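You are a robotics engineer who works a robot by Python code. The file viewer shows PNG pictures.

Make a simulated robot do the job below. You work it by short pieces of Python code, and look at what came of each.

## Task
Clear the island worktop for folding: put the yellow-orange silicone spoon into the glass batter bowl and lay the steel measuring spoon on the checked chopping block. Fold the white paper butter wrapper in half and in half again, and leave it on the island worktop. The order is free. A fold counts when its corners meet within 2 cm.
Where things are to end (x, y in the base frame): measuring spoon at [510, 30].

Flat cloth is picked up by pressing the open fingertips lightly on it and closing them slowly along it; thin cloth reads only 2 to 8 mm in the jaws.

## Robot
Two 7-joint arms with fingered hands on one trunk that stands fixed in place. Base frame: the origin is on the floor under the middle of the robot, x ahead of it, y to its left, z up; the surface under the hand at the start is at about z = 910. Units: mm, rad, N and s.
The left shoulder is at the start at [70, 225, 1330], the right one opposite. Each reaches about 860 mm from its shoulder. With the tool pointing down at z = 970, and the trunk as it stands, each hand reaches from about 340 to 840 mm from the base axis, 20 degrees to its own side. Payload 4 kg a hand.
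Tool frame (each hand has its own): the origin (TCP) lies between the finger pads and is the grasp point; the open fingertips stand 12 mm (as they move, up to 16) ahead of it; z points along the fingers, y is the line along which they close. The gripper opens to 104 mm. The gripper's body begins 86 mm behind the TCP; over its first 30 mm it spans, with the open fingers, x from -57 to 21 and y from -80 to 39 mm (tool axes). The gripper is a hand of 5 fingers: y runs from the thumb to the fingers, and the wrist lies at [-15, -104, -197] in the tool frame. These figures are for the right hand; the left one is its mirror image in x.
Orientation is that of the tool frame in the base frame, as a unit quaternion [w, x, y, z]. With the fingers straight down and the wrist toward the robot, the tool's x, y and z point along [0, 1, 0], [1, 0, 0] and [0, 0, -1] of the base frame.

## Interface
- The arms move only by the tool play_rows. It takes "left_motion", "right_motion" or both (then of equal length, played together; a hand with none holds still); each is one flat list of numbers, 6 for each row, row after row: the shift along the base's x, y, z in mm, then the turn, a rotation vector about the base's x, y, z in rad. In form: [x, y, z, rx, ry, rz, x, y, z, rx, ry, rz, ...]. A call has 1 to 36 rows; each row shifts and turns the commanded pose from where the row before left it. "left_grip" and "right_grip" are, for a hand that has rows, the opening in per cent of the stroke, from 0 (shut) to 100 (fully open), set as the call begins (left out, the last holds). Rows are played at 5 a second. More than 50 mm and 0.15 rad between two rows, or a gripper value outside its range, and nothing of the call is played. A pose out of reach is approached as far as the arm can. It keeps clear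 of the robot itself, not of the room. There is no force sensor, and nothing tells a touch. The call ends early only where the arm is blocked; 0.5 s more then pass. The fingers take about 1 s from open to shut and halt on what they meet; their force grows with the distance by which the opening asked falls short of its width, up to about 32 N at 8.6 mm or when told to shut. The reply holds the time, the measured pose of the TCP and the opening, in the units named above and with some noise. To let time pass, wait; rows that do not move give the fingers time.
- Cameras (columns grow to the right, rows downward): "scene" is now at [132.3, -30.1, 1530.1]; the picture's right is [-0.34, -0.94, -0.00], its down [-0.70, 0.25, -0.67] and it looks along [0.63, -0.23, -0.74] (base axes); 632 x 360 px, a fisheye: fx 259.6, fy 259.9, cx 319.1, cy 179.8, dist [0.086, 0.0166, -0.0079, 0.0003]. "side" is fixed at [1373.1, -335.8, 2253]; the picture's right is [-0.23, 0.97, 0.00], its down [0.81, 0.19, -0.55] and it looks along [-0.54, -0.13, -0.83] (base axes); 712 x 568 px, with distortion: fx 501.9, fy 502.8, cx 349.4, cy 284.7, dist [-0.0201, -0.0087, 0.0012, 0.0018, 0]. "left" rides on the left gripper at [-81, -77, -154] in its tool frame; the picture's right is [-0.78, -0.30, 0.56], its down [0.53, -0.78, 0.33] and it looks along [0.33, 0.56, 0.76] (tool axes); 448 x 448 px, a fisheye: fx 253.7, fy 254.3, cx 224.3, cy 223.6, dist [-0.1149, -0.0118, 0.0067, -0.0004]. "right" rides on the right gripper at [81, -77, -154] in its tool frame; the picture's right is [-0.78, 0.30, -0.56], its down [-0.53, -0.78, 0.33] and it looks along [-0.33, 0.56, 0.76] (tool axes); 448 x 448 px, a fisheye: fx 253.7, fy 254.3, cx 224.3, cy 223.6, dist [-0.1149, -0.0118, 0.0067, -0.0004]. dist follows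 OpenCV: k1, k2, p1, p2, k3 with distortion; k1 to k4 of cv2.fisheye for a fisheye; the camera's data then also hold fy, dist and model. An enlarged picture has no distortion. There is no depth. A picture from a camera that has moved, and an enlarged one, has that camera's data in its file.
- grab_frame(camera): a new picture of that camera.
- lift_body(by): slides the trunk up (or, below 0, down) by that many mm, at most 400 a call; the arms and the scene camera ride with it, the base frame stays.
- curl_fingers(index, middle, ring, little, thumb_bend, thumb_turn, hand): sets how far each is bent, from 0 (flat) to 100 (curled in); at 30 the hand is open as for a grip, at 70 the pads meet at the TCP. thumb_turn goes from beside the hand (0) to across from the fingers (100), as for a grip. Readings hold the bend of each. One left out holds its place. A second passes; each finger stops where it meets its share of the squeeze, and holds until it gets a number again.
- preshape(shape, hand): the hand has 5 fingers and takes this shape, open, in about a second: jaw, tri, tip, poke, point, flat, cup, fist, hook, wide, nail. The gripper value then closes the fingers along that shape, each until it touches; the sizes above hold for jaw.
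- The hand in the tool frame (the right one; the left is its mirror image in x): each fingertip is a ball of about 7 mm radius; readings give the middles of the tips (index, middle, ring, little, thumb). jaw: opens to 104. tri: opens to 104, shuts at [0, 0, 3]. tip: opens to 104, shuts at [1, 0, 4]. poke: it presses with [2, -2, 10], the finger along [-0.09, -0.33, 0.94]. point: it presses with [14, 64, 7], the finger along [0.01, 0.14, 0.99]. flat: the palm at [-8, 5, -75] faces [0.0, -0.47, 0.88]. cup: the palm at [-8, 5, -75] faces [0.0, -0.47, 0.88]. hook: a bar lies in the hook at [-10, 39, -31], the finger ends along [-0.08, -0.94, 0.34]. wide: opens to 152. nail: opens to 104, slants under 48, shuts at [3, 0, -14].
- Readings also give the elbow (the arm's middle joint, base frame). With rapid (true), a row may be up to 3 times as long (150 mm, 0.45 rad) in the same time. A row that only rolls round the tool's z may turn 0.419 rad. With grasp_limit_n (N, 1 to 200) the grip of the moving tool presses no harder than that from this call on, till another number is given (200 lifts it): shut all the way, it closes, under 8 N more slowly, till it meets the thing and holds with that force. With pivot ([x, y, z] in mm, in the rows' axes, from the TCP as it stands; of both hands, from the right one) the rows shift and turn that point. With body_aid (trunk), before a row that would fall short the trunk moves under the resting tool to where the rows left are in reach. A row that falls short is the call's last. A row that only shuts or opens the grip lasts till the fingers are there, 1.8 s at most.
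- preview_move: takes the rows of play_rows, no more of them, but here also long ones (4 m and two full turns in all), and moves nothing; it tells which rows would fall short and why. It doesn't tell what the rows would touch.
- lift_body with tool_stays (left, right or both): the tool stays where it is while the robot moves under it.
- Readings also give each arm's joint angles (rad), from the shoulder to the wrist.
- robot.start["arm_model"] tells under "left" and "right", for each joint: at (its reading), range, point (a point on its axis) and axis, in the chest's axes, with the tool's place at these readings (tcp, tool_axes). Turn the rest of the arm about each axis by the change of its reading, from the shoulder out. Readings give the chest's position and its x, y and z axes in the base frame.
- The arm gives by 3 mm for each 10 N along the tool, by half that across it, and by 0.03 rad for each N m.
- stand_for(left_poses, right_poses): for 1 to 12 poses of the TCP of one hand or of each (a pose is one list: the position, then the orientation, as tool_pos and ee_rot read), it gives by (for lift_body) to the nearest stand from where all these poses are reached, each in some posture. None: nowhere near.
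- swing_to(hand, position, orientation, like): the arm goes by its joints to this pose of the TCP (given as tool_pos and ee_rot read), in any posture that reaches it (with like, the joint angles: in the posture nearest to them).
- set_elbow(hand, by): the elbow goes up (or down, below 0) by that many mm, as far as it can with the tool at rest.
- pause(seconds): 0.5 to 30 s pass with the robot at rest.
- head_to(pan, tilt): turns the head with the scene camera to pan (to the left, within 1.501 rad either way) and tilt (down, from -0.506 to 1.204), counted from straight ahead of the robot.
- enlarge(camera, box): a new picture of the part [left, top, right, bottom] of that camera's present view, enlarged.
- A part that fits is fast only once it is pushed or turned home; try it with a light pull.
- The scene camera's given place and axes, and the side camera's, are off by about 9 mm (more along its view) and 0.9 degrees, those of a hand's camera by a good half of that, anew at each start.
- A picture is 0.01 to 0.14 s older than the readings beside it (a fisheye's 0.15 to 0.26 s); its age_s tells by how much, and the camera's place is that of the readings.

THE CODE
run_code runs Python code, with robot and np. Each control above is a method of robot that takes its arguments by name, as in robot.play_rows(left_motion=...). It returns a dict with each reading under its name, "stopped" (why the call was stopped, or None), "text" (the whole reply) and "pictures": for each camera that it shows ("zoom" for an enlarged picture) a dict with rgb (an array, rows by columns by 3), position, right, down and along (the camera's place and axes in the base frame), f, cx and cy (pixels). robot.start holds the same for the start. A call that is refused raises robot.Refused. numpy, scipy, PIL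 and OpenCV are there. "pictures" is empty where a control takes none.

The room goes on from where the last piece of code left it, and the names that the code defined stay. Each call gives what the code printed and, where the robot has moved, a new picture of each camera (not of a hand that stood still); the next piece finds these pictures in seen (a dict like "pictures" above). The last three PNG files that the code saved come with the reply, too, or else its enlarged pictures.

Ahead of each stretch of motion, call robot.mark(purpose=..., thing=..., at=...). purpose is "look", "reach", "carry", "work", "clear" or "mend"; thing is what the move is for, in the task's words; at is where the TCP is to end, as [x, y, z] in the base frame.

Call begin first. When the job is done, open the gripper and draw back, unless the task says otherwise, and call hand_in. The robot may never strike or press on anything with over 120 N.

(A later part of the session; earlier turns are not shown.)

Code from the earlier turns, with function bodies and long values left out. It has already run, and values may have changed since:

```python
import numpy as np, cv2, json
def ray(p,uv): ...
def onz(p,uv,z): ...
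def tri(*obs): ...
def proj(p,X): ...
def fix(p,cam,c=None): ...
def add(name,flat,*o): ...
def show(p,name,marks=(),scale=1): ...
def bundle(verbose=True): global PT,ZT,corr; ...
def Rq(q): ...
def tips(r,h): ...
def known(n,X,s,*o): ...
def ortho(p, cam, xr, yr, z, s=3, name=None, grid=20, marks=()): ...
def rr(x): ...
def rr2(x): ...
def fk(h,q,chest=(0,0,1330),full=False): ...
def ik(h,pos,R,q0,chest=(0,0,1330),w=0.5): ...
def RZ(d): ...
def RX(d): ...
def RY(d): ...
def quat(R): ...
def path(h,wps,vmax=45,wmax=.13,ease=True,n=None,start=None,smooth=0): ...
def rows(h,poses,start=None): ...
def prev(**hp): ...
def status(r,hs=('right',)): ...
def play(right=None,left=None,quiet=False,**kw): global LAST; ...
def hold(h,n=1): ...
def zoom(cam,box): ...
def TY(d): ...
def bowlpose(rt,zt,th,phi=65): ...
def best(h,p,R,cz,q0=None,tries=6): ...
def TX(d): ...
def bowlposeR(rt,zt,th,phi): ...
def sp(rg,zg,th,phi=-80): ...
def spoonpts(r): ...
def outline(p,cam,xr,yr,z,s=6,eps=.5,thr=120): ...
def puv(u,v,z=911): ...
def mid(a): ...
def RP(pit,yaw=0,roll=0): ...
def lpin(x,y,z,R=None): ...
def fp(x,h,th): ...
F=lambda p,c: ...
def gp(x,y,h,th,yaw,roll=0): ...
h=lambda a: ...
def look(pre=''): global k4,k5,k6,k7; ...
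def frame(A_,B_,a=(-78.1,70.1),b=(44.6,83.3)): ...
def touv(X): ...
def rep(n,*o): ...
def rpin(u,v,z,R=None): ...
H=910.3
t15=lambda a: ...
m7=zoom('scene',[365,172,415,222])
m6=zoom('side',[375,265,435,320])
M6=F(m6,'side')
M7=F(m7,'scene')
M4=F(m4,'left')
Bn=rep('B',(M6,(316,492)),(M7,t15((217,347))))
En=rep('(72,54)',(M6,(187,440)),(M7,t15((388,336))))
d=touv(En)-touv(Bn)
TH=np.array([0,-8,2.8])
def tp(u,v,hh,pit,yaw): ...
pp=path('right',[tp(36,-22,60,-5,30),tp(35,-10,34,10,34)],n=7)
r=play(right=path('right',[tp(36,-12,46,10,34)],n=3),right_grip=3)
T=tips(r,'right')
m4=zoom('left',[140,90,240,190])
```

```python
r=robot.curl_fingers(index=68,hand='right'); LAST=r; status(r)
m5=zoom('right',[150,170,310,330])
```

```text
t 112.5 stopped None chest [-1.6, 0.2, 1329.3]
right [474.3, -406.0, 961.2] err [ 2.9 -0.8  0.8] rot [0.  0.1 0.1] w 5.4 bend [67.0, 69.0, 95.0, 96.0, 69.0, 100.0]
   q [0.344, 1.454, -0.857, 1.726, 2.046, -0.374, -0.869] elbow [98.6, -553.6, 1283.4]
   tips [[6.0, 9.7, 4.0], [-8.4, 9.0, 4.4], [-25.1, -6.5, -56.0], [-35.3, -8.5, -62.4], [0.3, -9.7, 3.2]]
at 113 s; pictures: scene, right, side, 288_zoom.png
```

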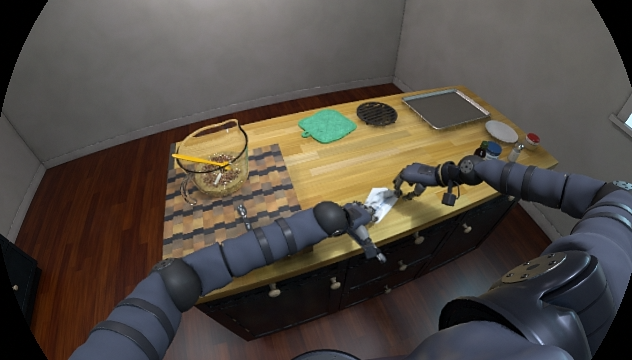

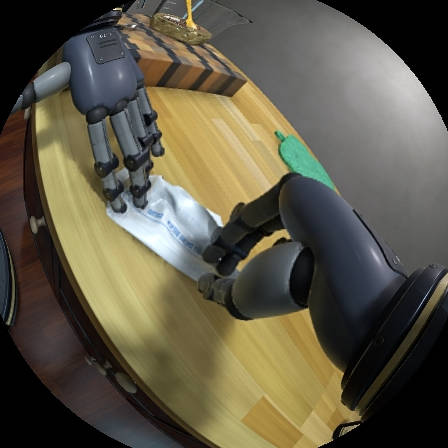

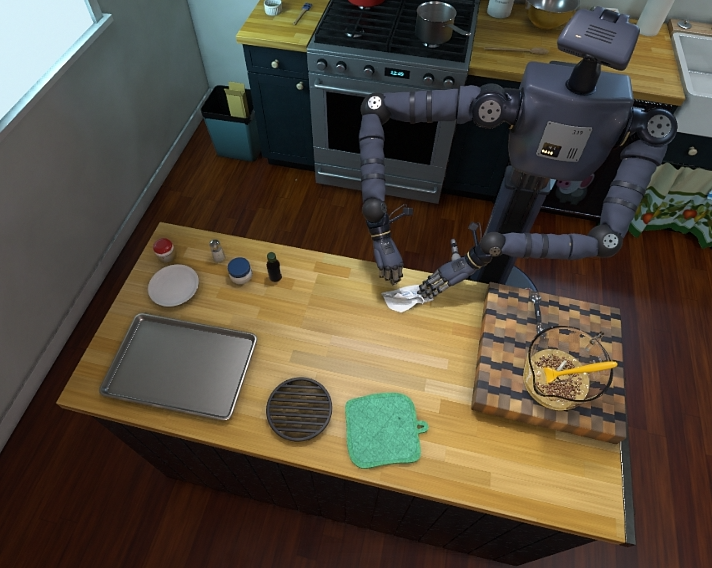

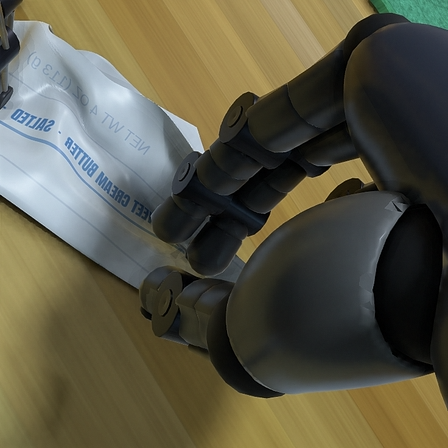

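```python
TH=np.array([0.3,-9.7,3.2])
pp=path('right',[tp(34,-2,30,18,34),tp(33,9,20,22,34),tp(32,15,14,22,34),tp(32,16.5,8.2,22,34)],vmax=9,wmax=.08,smooth=.5)
pp=[(p-[2,-.6,0],R) for p,R in pp]
r=prev(right=pp)
if 'every row is in reach' in r['text']:
    r=play(right=pp); T=tips(r,'right'); print(T,[touv(t) for t in T])
    m4=zoom('left',[140,100,220,180]); m5=zoom('right',[150,190,290,330]); m6=zoom('side',[375,265,435,320])
    show(m6,'o1.png'); show(m4,'o2.png',scale=2); show(m5,'o3.png',scale=2)
```

```text
every row is in reach
right fingertips at the last pose, as now bent (base frame): [[501.0, -379.0, 925.0], [509.0, -392.0, 925.0], [487.0, -426.0, 975.0], [491.0, -437.0, 980.0], [489.0, -395.0, 919.0]]
t 114.2 stopped None chest [-1.8, 0.3, 1329.0]
right [496.3, -390.1, 925.8] err [ 1.9 -0.5  0.7] rot [-0.3  0.1  0.4] w 4.4 bend [68.0, 69.0, 95.0, 96.0, 69.0, 100.0]
   q [0.047, 1.253, -0.555, 1.588, 2.475, -0.349, -1.47] elbow [89.4, -535.4, 1216.9]
   tips [[6.1, 8.2, 3.5], [-8.4, 9.0, 4.4], [-25.1, -6.5, -56.0], [-35.3, -8.5, -62.4], [0.6, -8.9, 2.9]]
[[ 500.2 -380.   925.6]
 [ 509.3 -391.4  925.1]
 [ 488.2 -425.8  975.5]
 [ 490.5 -436.6  980.8]
 [ 490.  -393.7  919.8]] [array([23.1, 31.7]), array([37.1, 35.5]), array([60.2,  2.5]), array([71. ,  0.3]), array([31.5, 17. ])]
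at 114 s; pictures: scene, right, side, o1.png, o2.png, o3.png
```

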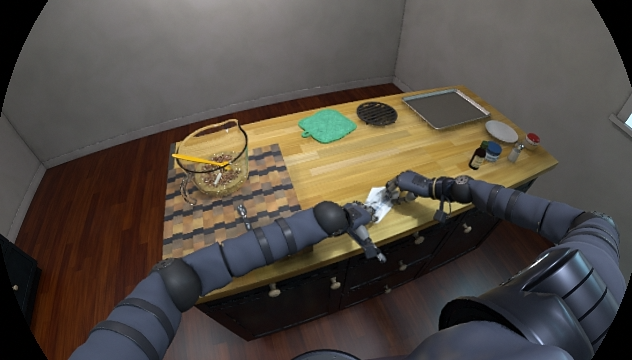

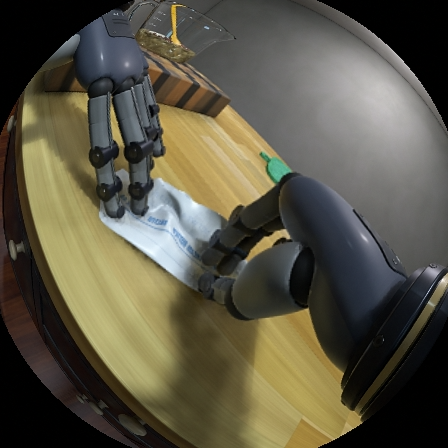

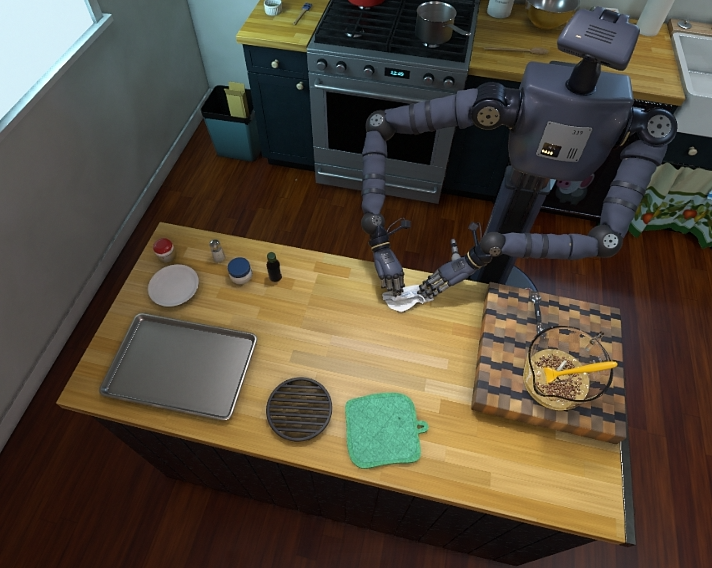

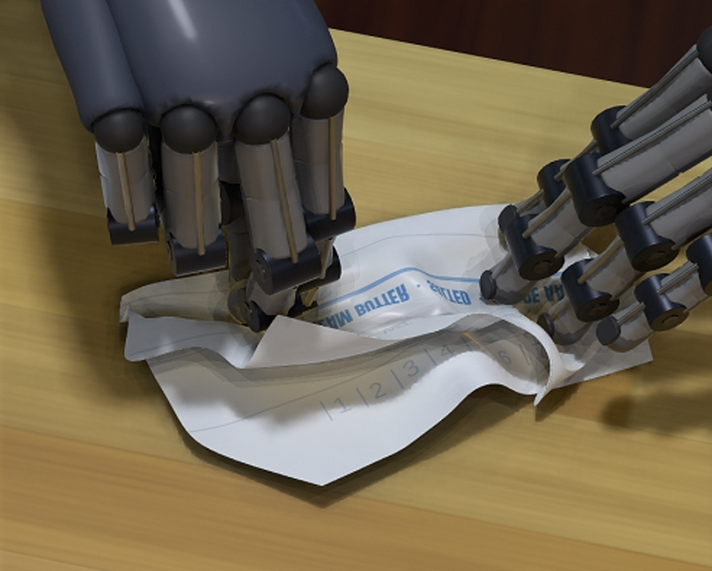

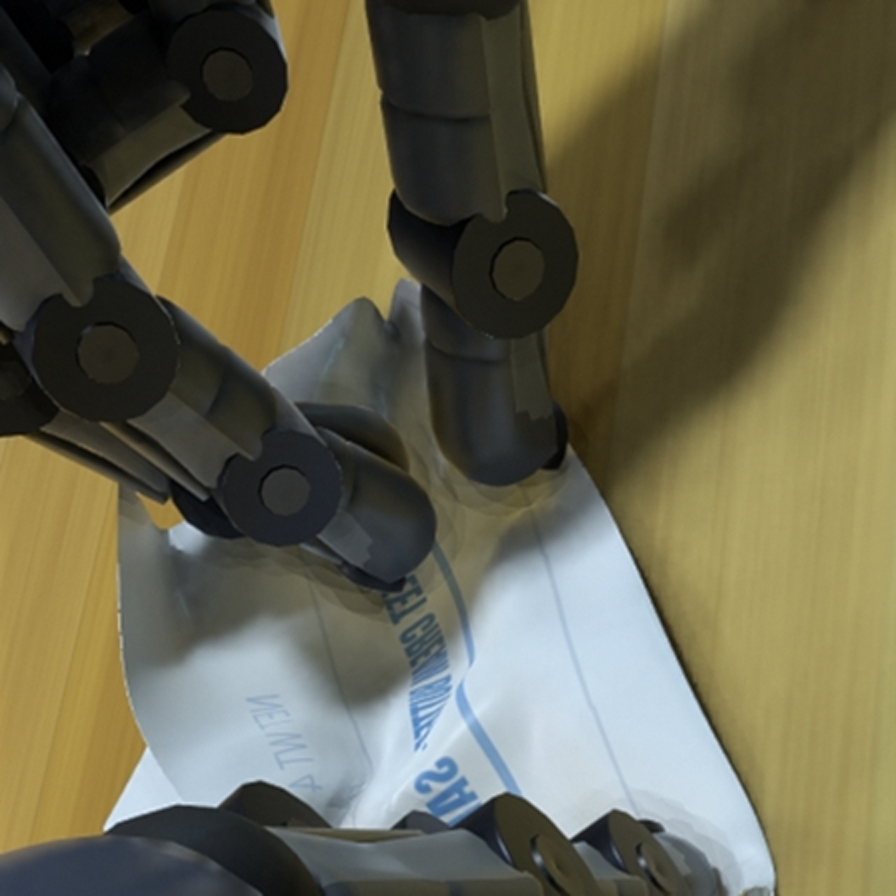

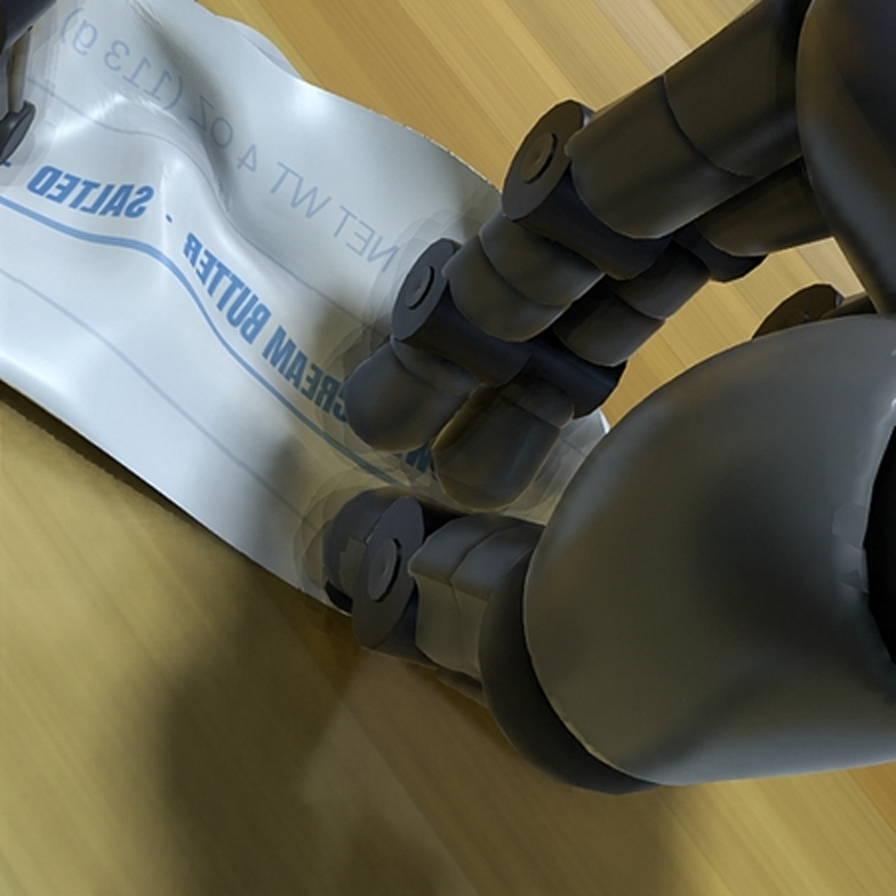

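```python
def tpc(*a):
    p,R=tp(*a); return p-[2,-.6,0],R
pp=[tpc(32,16.5,6.4,22,34)]*2
pp+=path('right',[tpc(33,5.5,6.4,13,24)],start=pp[-1],n=6)
r=play(right=pp); T=tips(r,'right'); print(T,[touv(t) for t in T])
m4=zoom('left',[140,100,220,180]); m5=zoom('right',[150,190,290,330]); m6=zoom('side',[375,265,435,320])
show(m6,'o1.png'); show(m4,'o2.png',scale=2); show(m5,'o3.png',scale=2)
```

```text
t 116.4 stopped None chest [-1.8, 0.5, 1328.9]
right [487.0, -397.3, 922.4] err [ 0.8 -1.6  0.4] rot [-0.1 -0.1  0.4] w 1.9 bend [68.0, 69.0, 95.0, 96.0, 71.0, 100.0]
   q [0.749, 1.401, -1.415, 1.717, 1.66, -0.082, -0.372] elbow [123.7, -546.3, 1277.1]
   tips [[6.1, 8.2, 3.5], [-8.4, 9.0, 4.4], [-25.1, -6.5, -56.0], [-35.3, -8.5, -62.4], [1.2, -6.0, 1.5]]
[[ 492.5 -388.1  920.8]
 [ 499.4 -400.9  920.2]
 [ 480.1 -427.9  975.5]
 [ 481.2 -438.6  981.3]
 [ 481.5 -398.5  919.6]] [array([27.4, 21.4]), array([41.9, 22.6]), array([59. , -5.8]), array([69.2, -9. ]), array([32.5,  7.2])]
at 116 s; pictures: scene, right, side, o1.png, o2.png, o3.png
```

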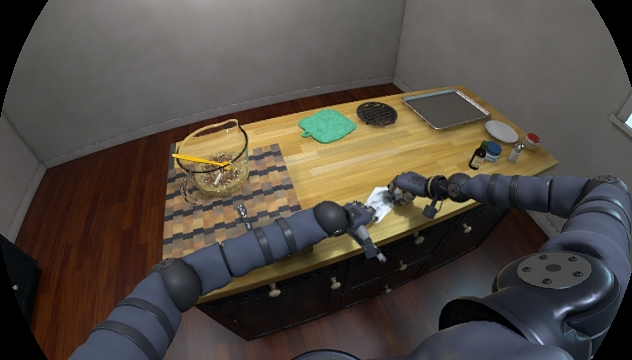

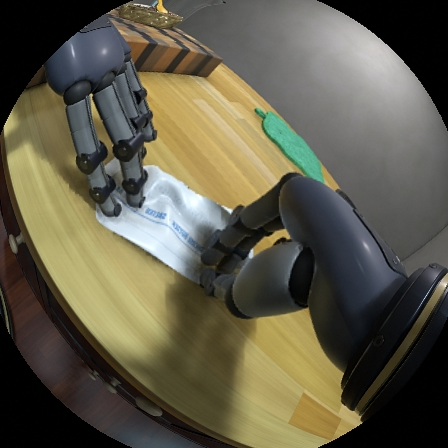

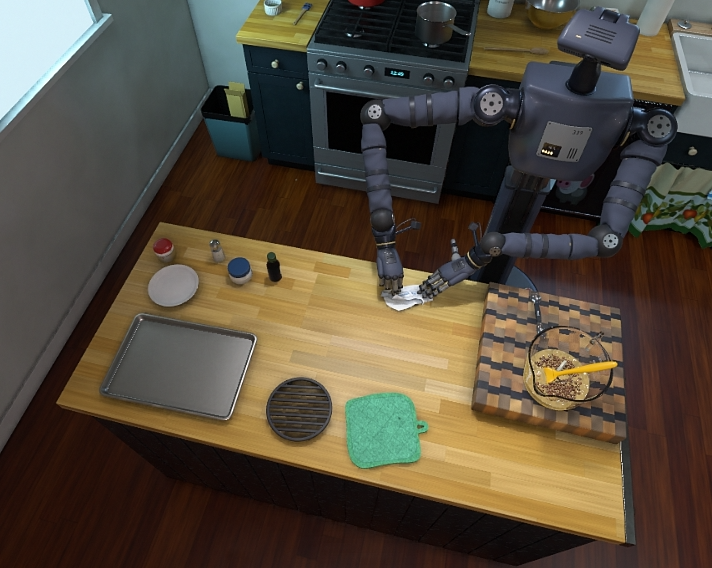

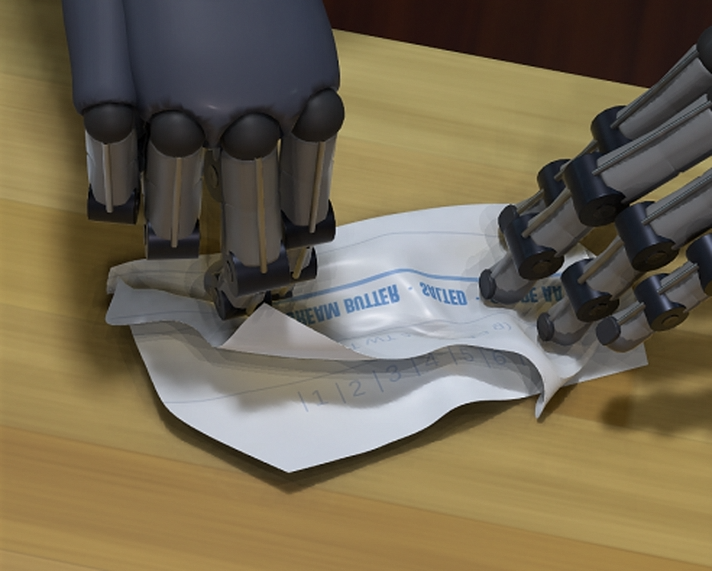

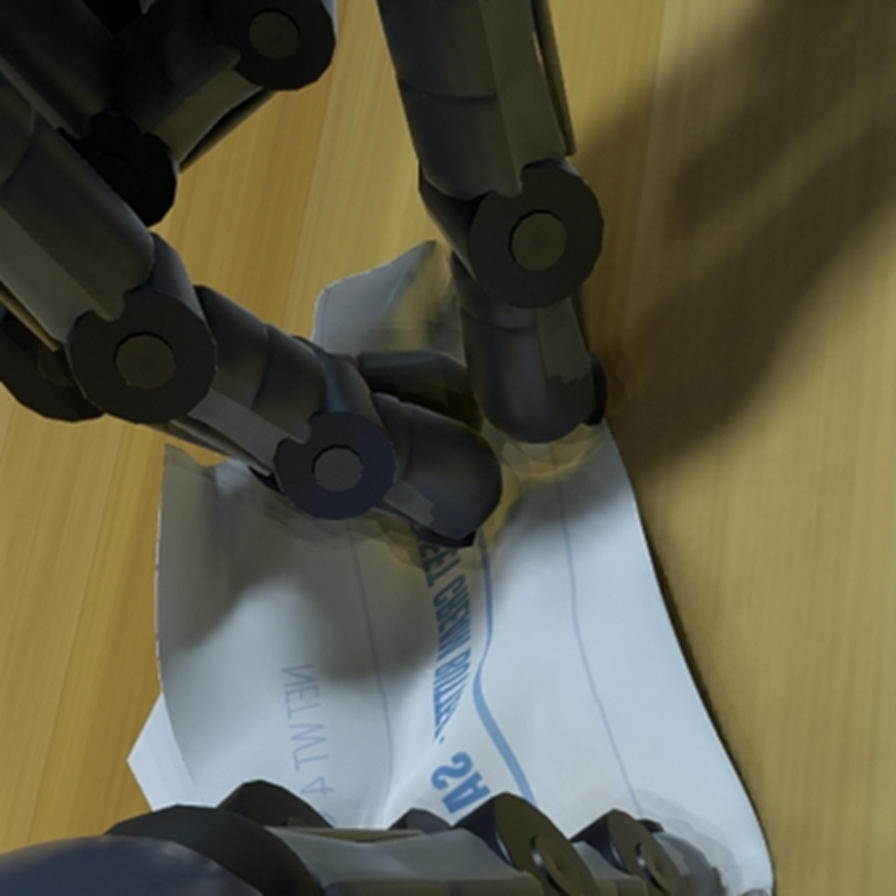

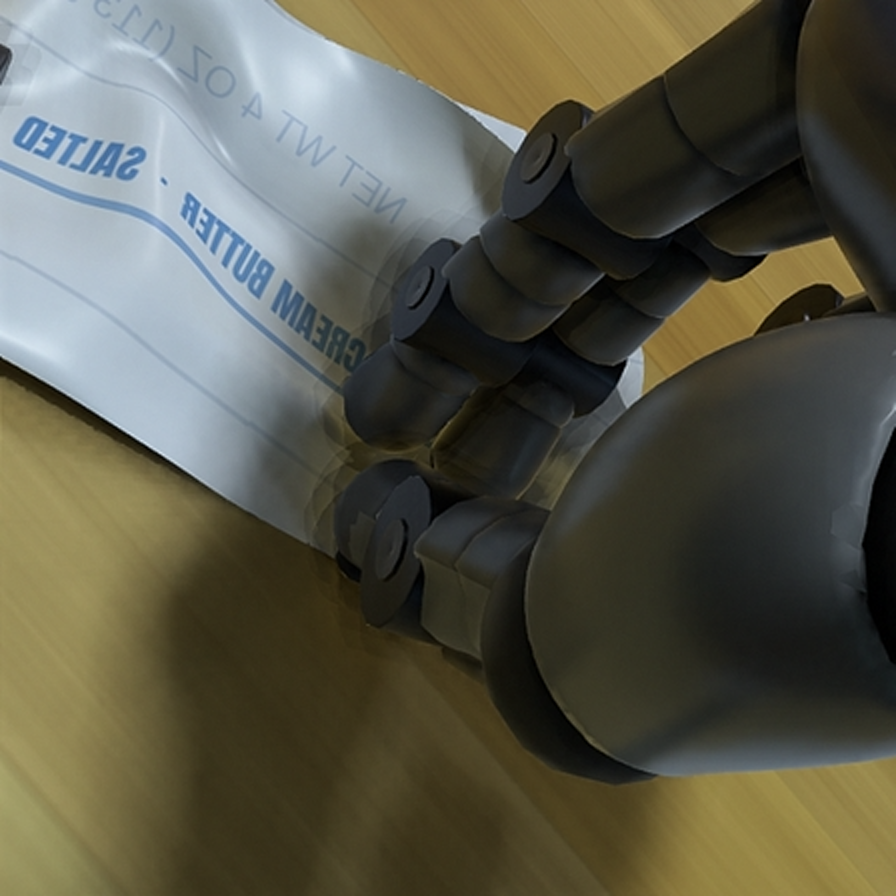

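```python
r=robot.curl_fingers(index=55,middle=55,hand='right'); LAST=r; status(r); T=tips(r,'right'); print(T,[touv(t) for t in T])
m4=zoom('left',[135,100,220,185]); m5=zoom('right',[150,180,290,320]); m6=zoom('side',[375,265,435,320])
show(m6,'o1.png'); show(m4,'o2.png',scale=2); show(m5,'o3.png',scale=2)
```

```text
t 117.3 stopped None chest [-1.9, 0.4, 1329.0]
right [486.9, -397.2, 922.4] err [ 0.7 -1.5  0.4] rot [-0.1 -0.1  0.4] w 17.9 bend [55.0, 55.0, 95.0, 96.0, 70.0, 100.0]
   q [0.749, 1.401, -1.414, 1.716, 1.662, -0.084, -0.375] elbow [123.7, -546.3, 1277.1]
   tips [[5.2, 26.0, 4.3], [-11.1, 26.5, 3.8], [-25.1, -6.5, -56.0], [-35.3, -8.5, -62.4], [0.8, -7.1, 2.0]]
[[ 508.7 -381.6  924.1]
 [ 515.8 -396.3  924.7]
 [ 480.  -427.8  975.5]
 [ 481.1 -438.5  981.3]
 [ 480.7 -399.1  918.8]] [array([27.9, 38.9]), array([44.2, 39.5]), array([58.9, -5.9]), array([69.1, -9.1]), array([32.8,  6.2])]
at 117 s; pictures: scene, right, side, o1.png, o2.png, o3.png
```

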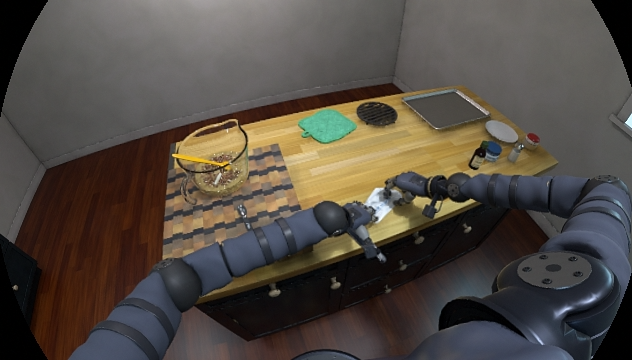

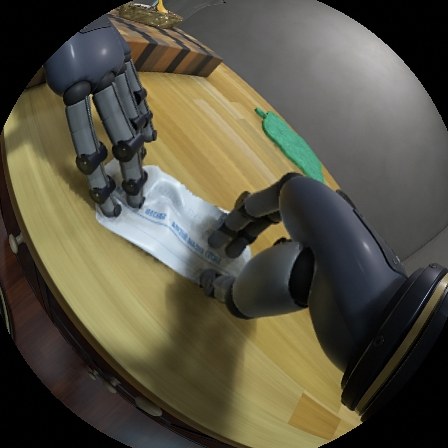

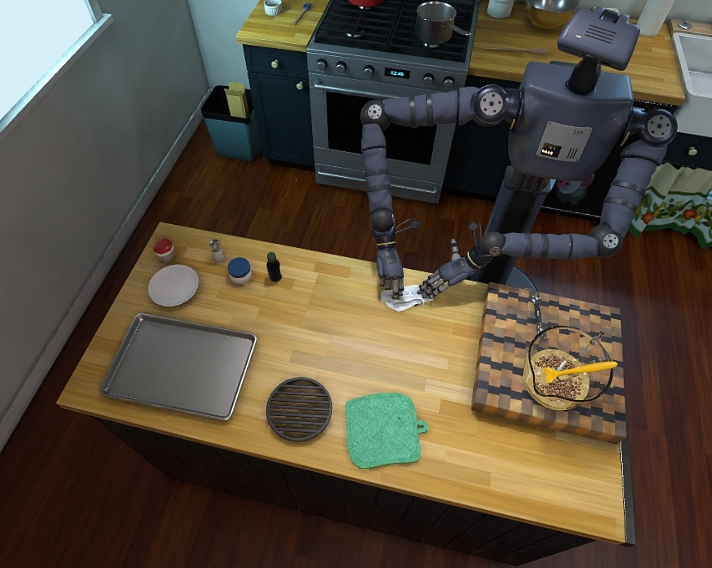

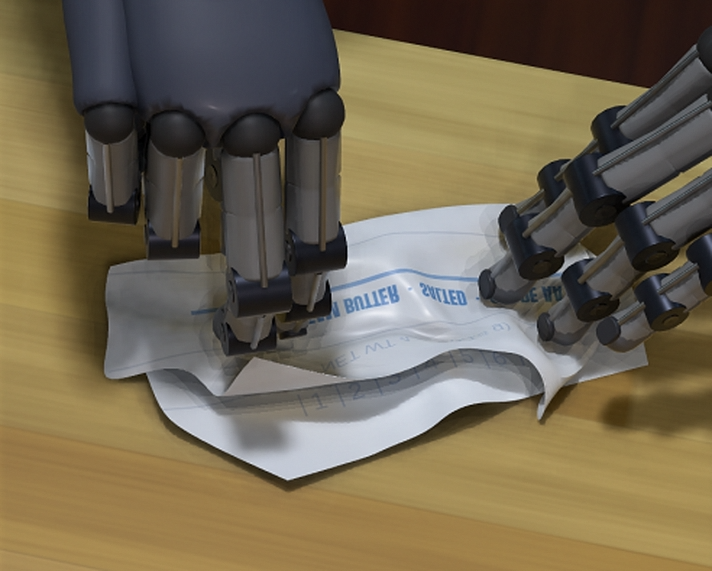

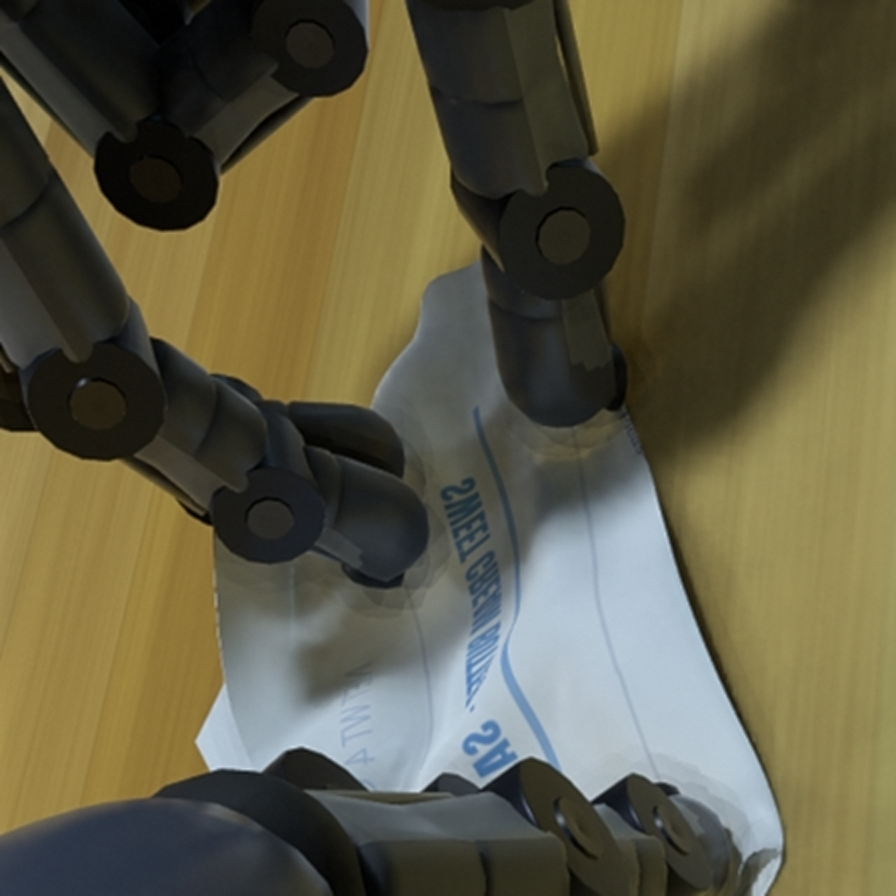

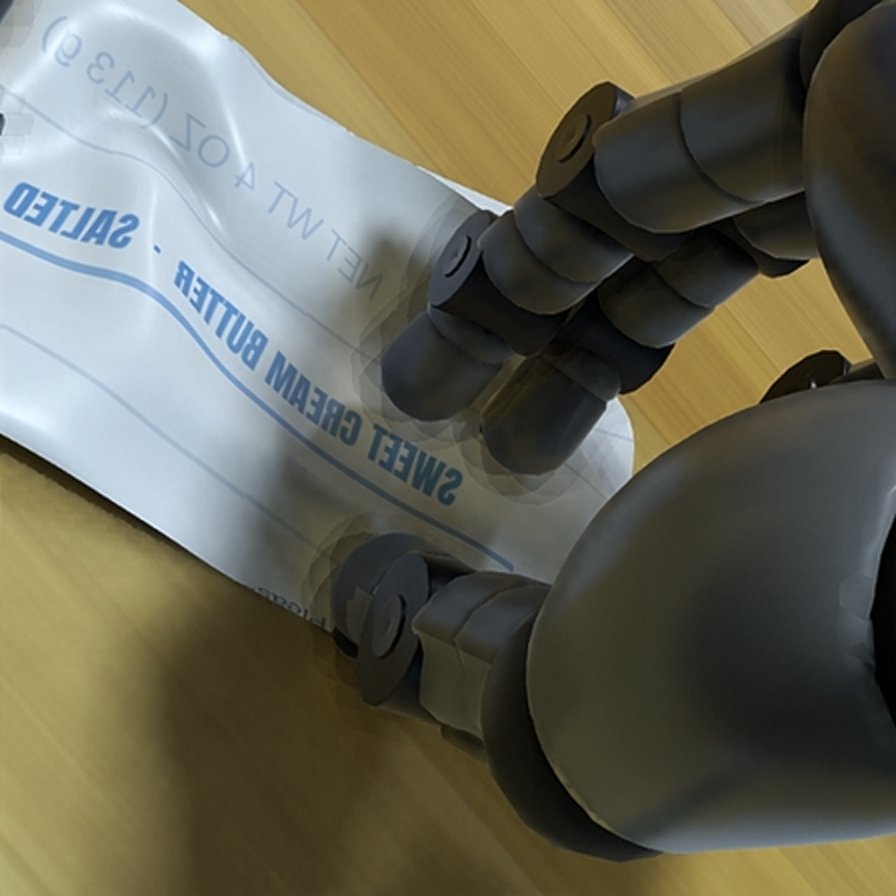

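```python
r=play(right=path('right',[tpc(33,6,6.4,7,24)],n=2),quiet=True)
r=robot.curl_fingers(index=39,middle=39,hand='right'); LAST=r; status(r); T=tips(r,'right'); print(T,[touv(t) for t in T])
m4=zoom('left',[130,100,220,190]); m5=zoom('right',[150,170,300,320]); m6=zoom('side',[375,265,435,320])
show(m6,'o1.png'); show(m4,'o2.png',scale=2); show(m5,'o3.png',scale=2)
```

```text
t 119.0 stopped None chest [-2.0, 0.5, 1329.0]
right [488.6, -395.8, 921.9] err [ 1.5 -0.5  0.8] rot [-0.3  0.1  0.5] w 38.1 bend [39.0, 39.0, 95.0, 96.0, 71.0, 100.0]
   q [0.806, 1.377, -1.412, 1.716, 1.386, -0.246, -0.086] elbow [134.4, -546.7, 1274.5]
   tips [[6.2, 46.9, 3.5], [-11.2, 47.6, 3.9], [-25.1, -6.5, -56.0], [-35.3, -8.5, -62.4], [0.4, -7.0, 2.4]]
[[ 528.8 -370.7  924. ]
 [ 536.7 -386.2  923.7]
 [ 487.  -423.9  976.8]
 [ 488.7 -434.3  983. ]
 [ 482.4 -398.2  918.7]] [array([25.9, 61.7]), array([43.3, 62.7]), array([58. ,  2.1]), array([68.2, -0.5]), array([32.6,  8.1])]
at 119 s; pictures: scene, right, side, o1.png, o2.png, o3.png
```

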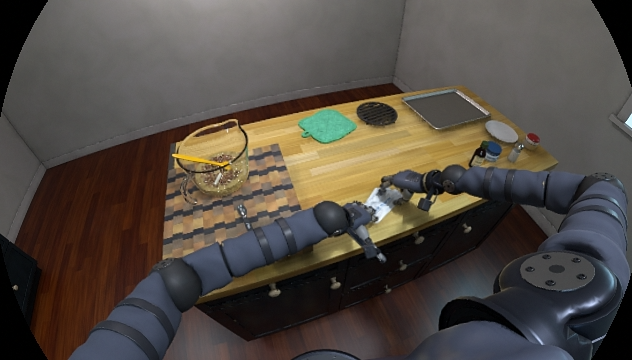

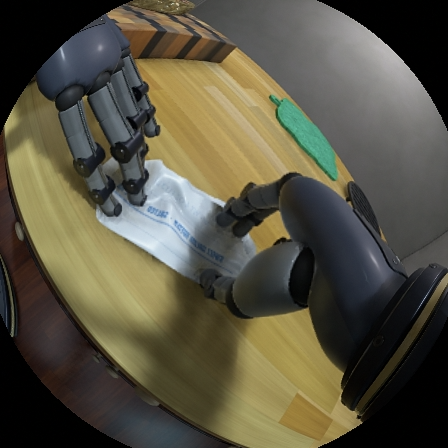

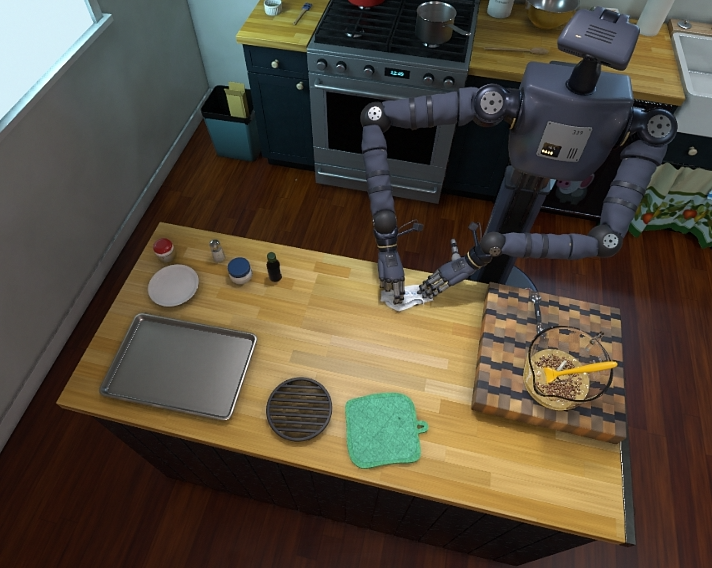

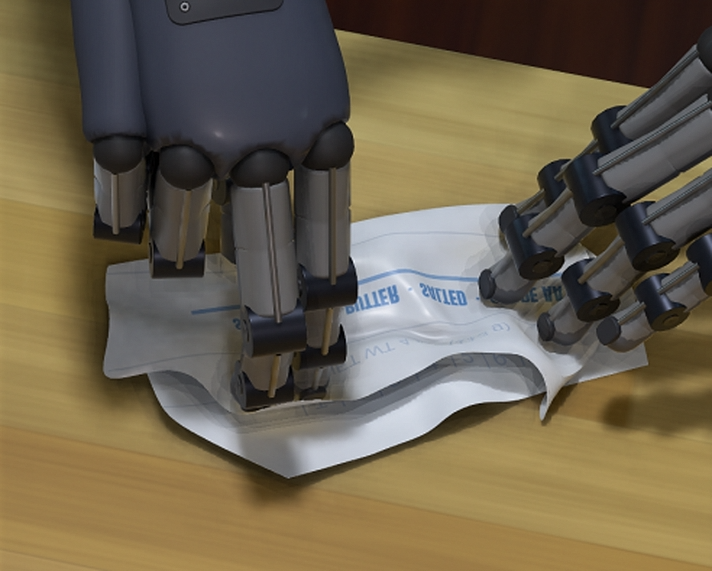

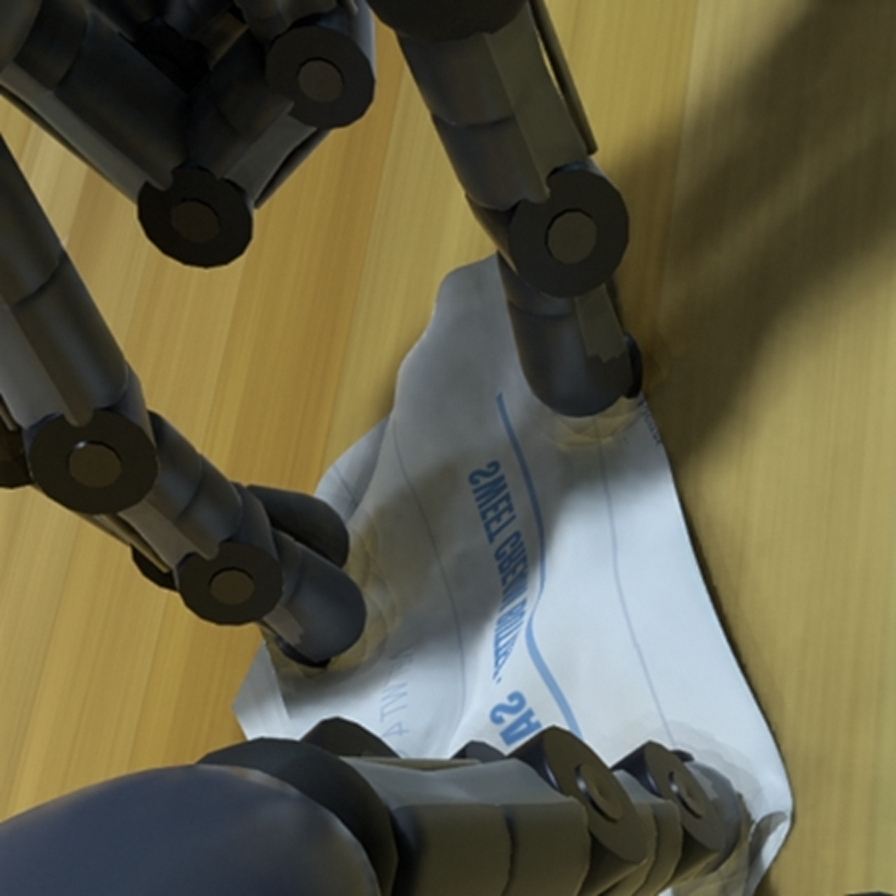

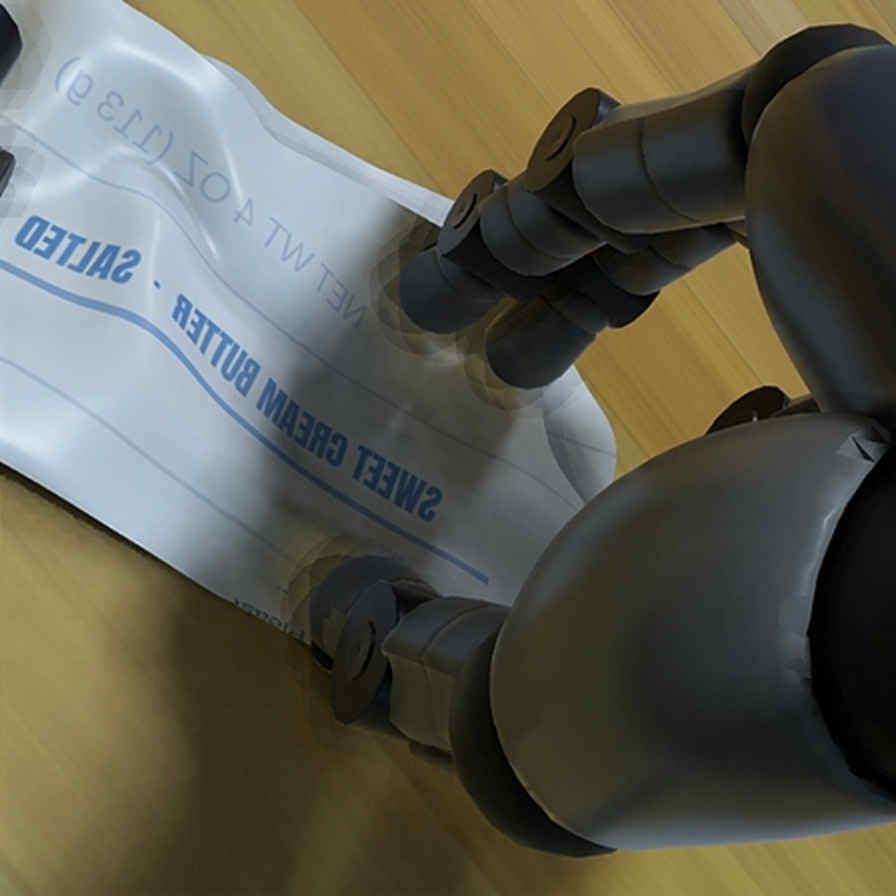

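```python
r=play(right=path('right',[tpc(33,6,6.4,3,24)],n=2),quiet=True)
r=robot.curl_fingers(index=31,middle=30,hand='right'); LAST=r; status(r); T=tips(r,'right'); print(T,[touv(t) for t in T])
m4=zoom('left',[125,100,220,195]); m5=zoom('right',[150,160,310,320]); m6=zoom('side',[375,265,435,320])
show(m6,'o1.png'); show(m4,'o2.png',scale=2); show(m5,'o3.png',scale=2)
```

```text
t 120.5 stopped None chest [-2.0, 0.6, 1329.0]
right [487.8, -395.8, 922.8] err [ 0.4 -0.6  2.4] rot [-0.3 -0.   0.3] w 48.3 bend [32.0, 30.0, 95.0, 96.0, 72.0, 100.0]
   q [0.834, 1.356, -1.401, 1.707, 1.356, -0.353, -0.049] elbow [137.5, -543.3, 1272.4]
   tips [[5.5, 55.7, 3.9], [-10.9, 59.7, 4.5], [-25.1, -6.5, -56.0], [-35.3, -8.5, -62.4], [0.8, -6.2, 1.9]]
[[ 536.4 -367.8  921.7]
 [ 546.8 -381.1  921.4]
 [ 489.5 -422.3  978.5]
 [ 491.6 -432.5  984.9]
 [ 481.9 -397.6  920.6]] [array([26.2, 69.8]), array([42.6, 74.1]), array([57.5,  5.1]), array([67.7,  2.9]), array([31.9,  8. ])]
at 121 s; pictures: scene, right, side, o1.png, o2.png, o3.png
```

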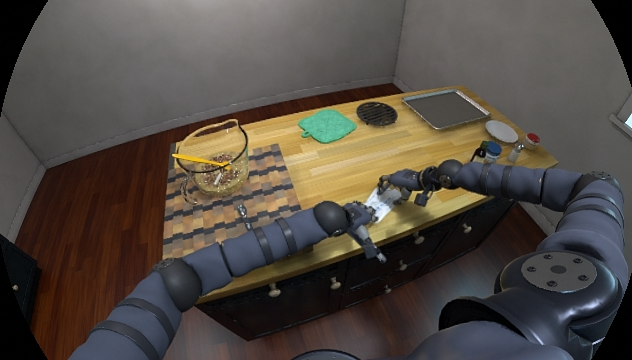

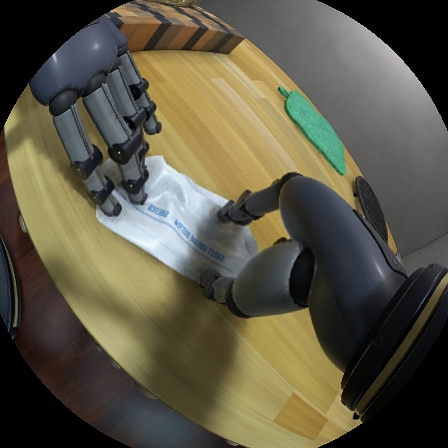

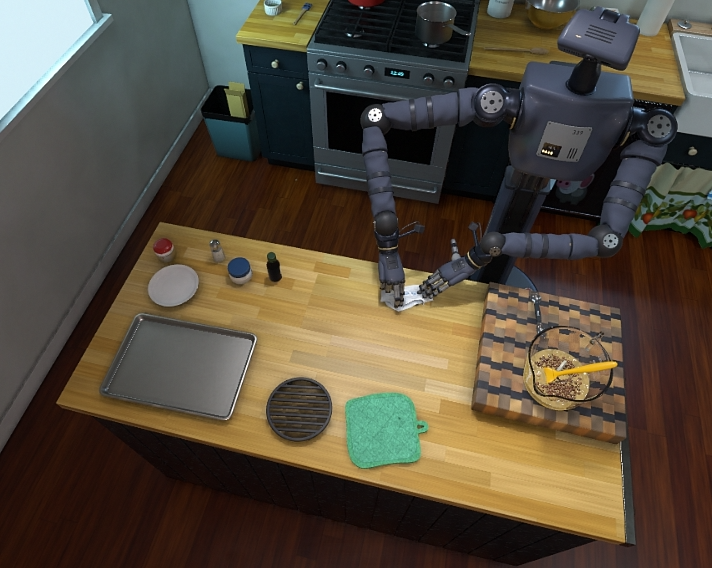

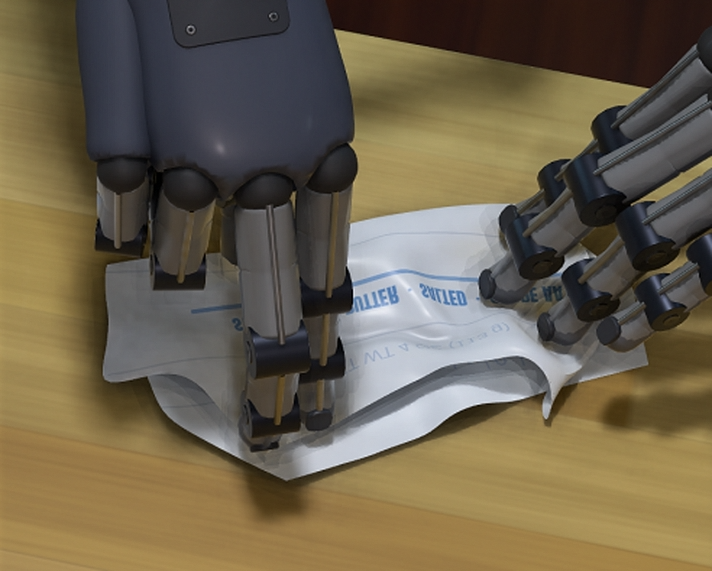

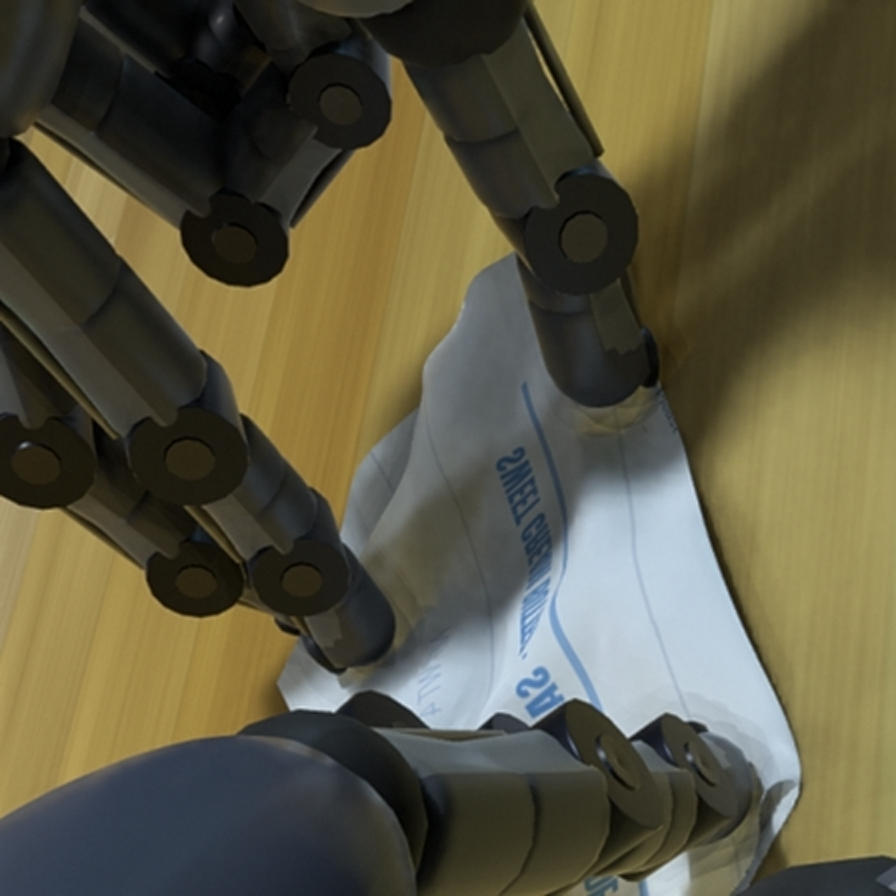

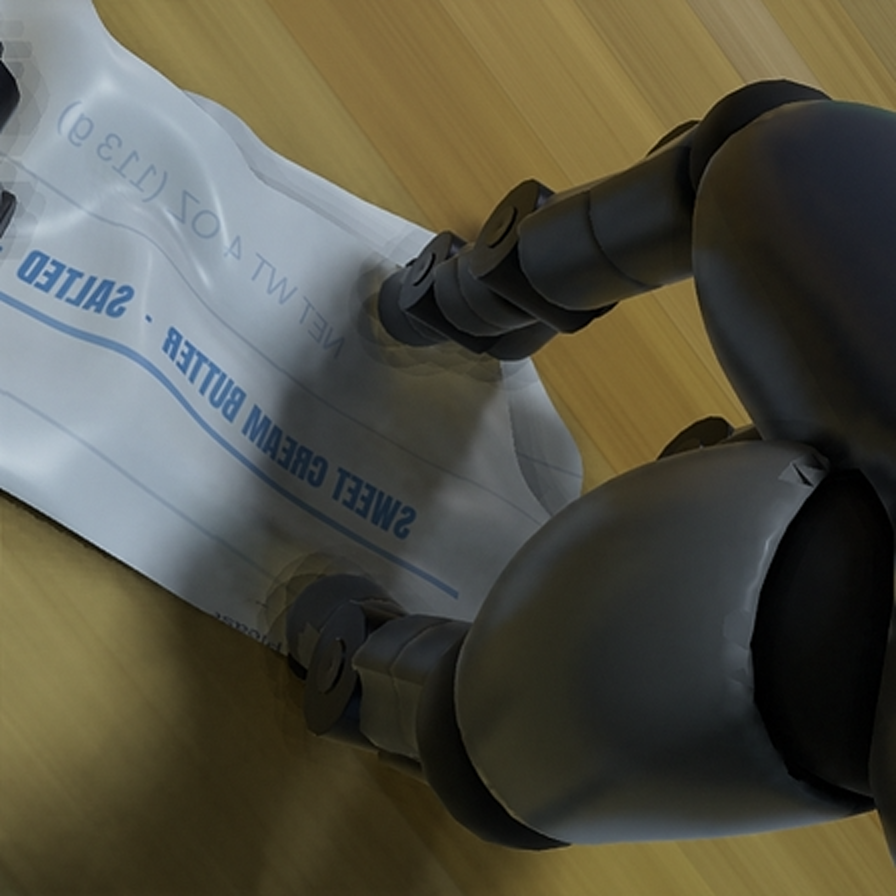

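```python
r=play(right=path('right',[tpc(33,6,6.4,-2.5,24)],n=2)+[tpc(33,6,6.4,-2.5,24)]*3); T=tips(r,'right'); print(T,[touv(t) for t in T])
m6=zoom('side',[375,265,435,320]); show(m6,'o0.png')
r=play(right=path('right',[tpc(33,5,22,-2.5,24),tpc(25,-25,45,0,24)],vmax=16,smooth=.5))
m4=zoom('left',[125,100,220,195]); m5=zoom('right',[120,150,310,340]); m6=zoom('side',[375,265,435,320]); m7=zoom('scene',[360,172,410,222])
show(m6,'o1.png'); show(m4,'o2.png',scale=2); show(m5,'o3.png',scale=2)
```

```text
t 122.0 stopped None chest [-1.9, 0.5, 1328.8]
right [489.0, -395.2, 924.2] err [ 1.3 -0.1  4.7] rot [ 0.1 -0.9  0.3] w 52.2 bend [31.0, 30.0, 95.0, 96.0, 71.0, 100.0]
   q [0.934, 1.332, -1.463, 1.696, 1.349, -0.468, -0.017] elbow [149.3, -540.7, 1271.7]
   tips [[5.6, 57.5, 2.9], [-10.9, 57.9, 4.9], [-25.1, -6.5, -56.0], [-35.3, -8.5, -62.4], [-0.5, -9.6, 3.4]]
[[ 539.  -366.5  919.6]
 [ 546.1 -381.4  917.7]
 [ 494.8 -419.9  980.5]
 [ 497.3 -429.9  987. ]
 [ 480.4 -399.7  921.1]] [array([26.1, 72.7]), array([42.6, 73.3]), array([57.5, 10.9]), array([67.7,  9.2]), array([33.2,  5.7])]
t 123.5 stopped None chest [-1.3, 0.6, 1329.0]
right [457.1, -400.7, 959.9] err [ 1.2 -0.6  1.4] rot [0.  0.3 0.2] w 52.2 bend [31.0, 30.0, 95.0, 96.0, 71.0, 100.0]
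   q [0.929, 1.482, -1.443, 1.857, 1.36, -0.456, -0.002] elbow [111.4, -551.9, 1303.0]
   tips [[5.6, 57.5, 2.9], [-11.4, 58.3, 3.8], [-25.1, -6.5, -56.0], [-35.3, -8.5, -62.4], [-0.5, -9.6, 3.4]]
at 123 s; pictures: scene, right, side, o1.png, o2.png, o3.png
```

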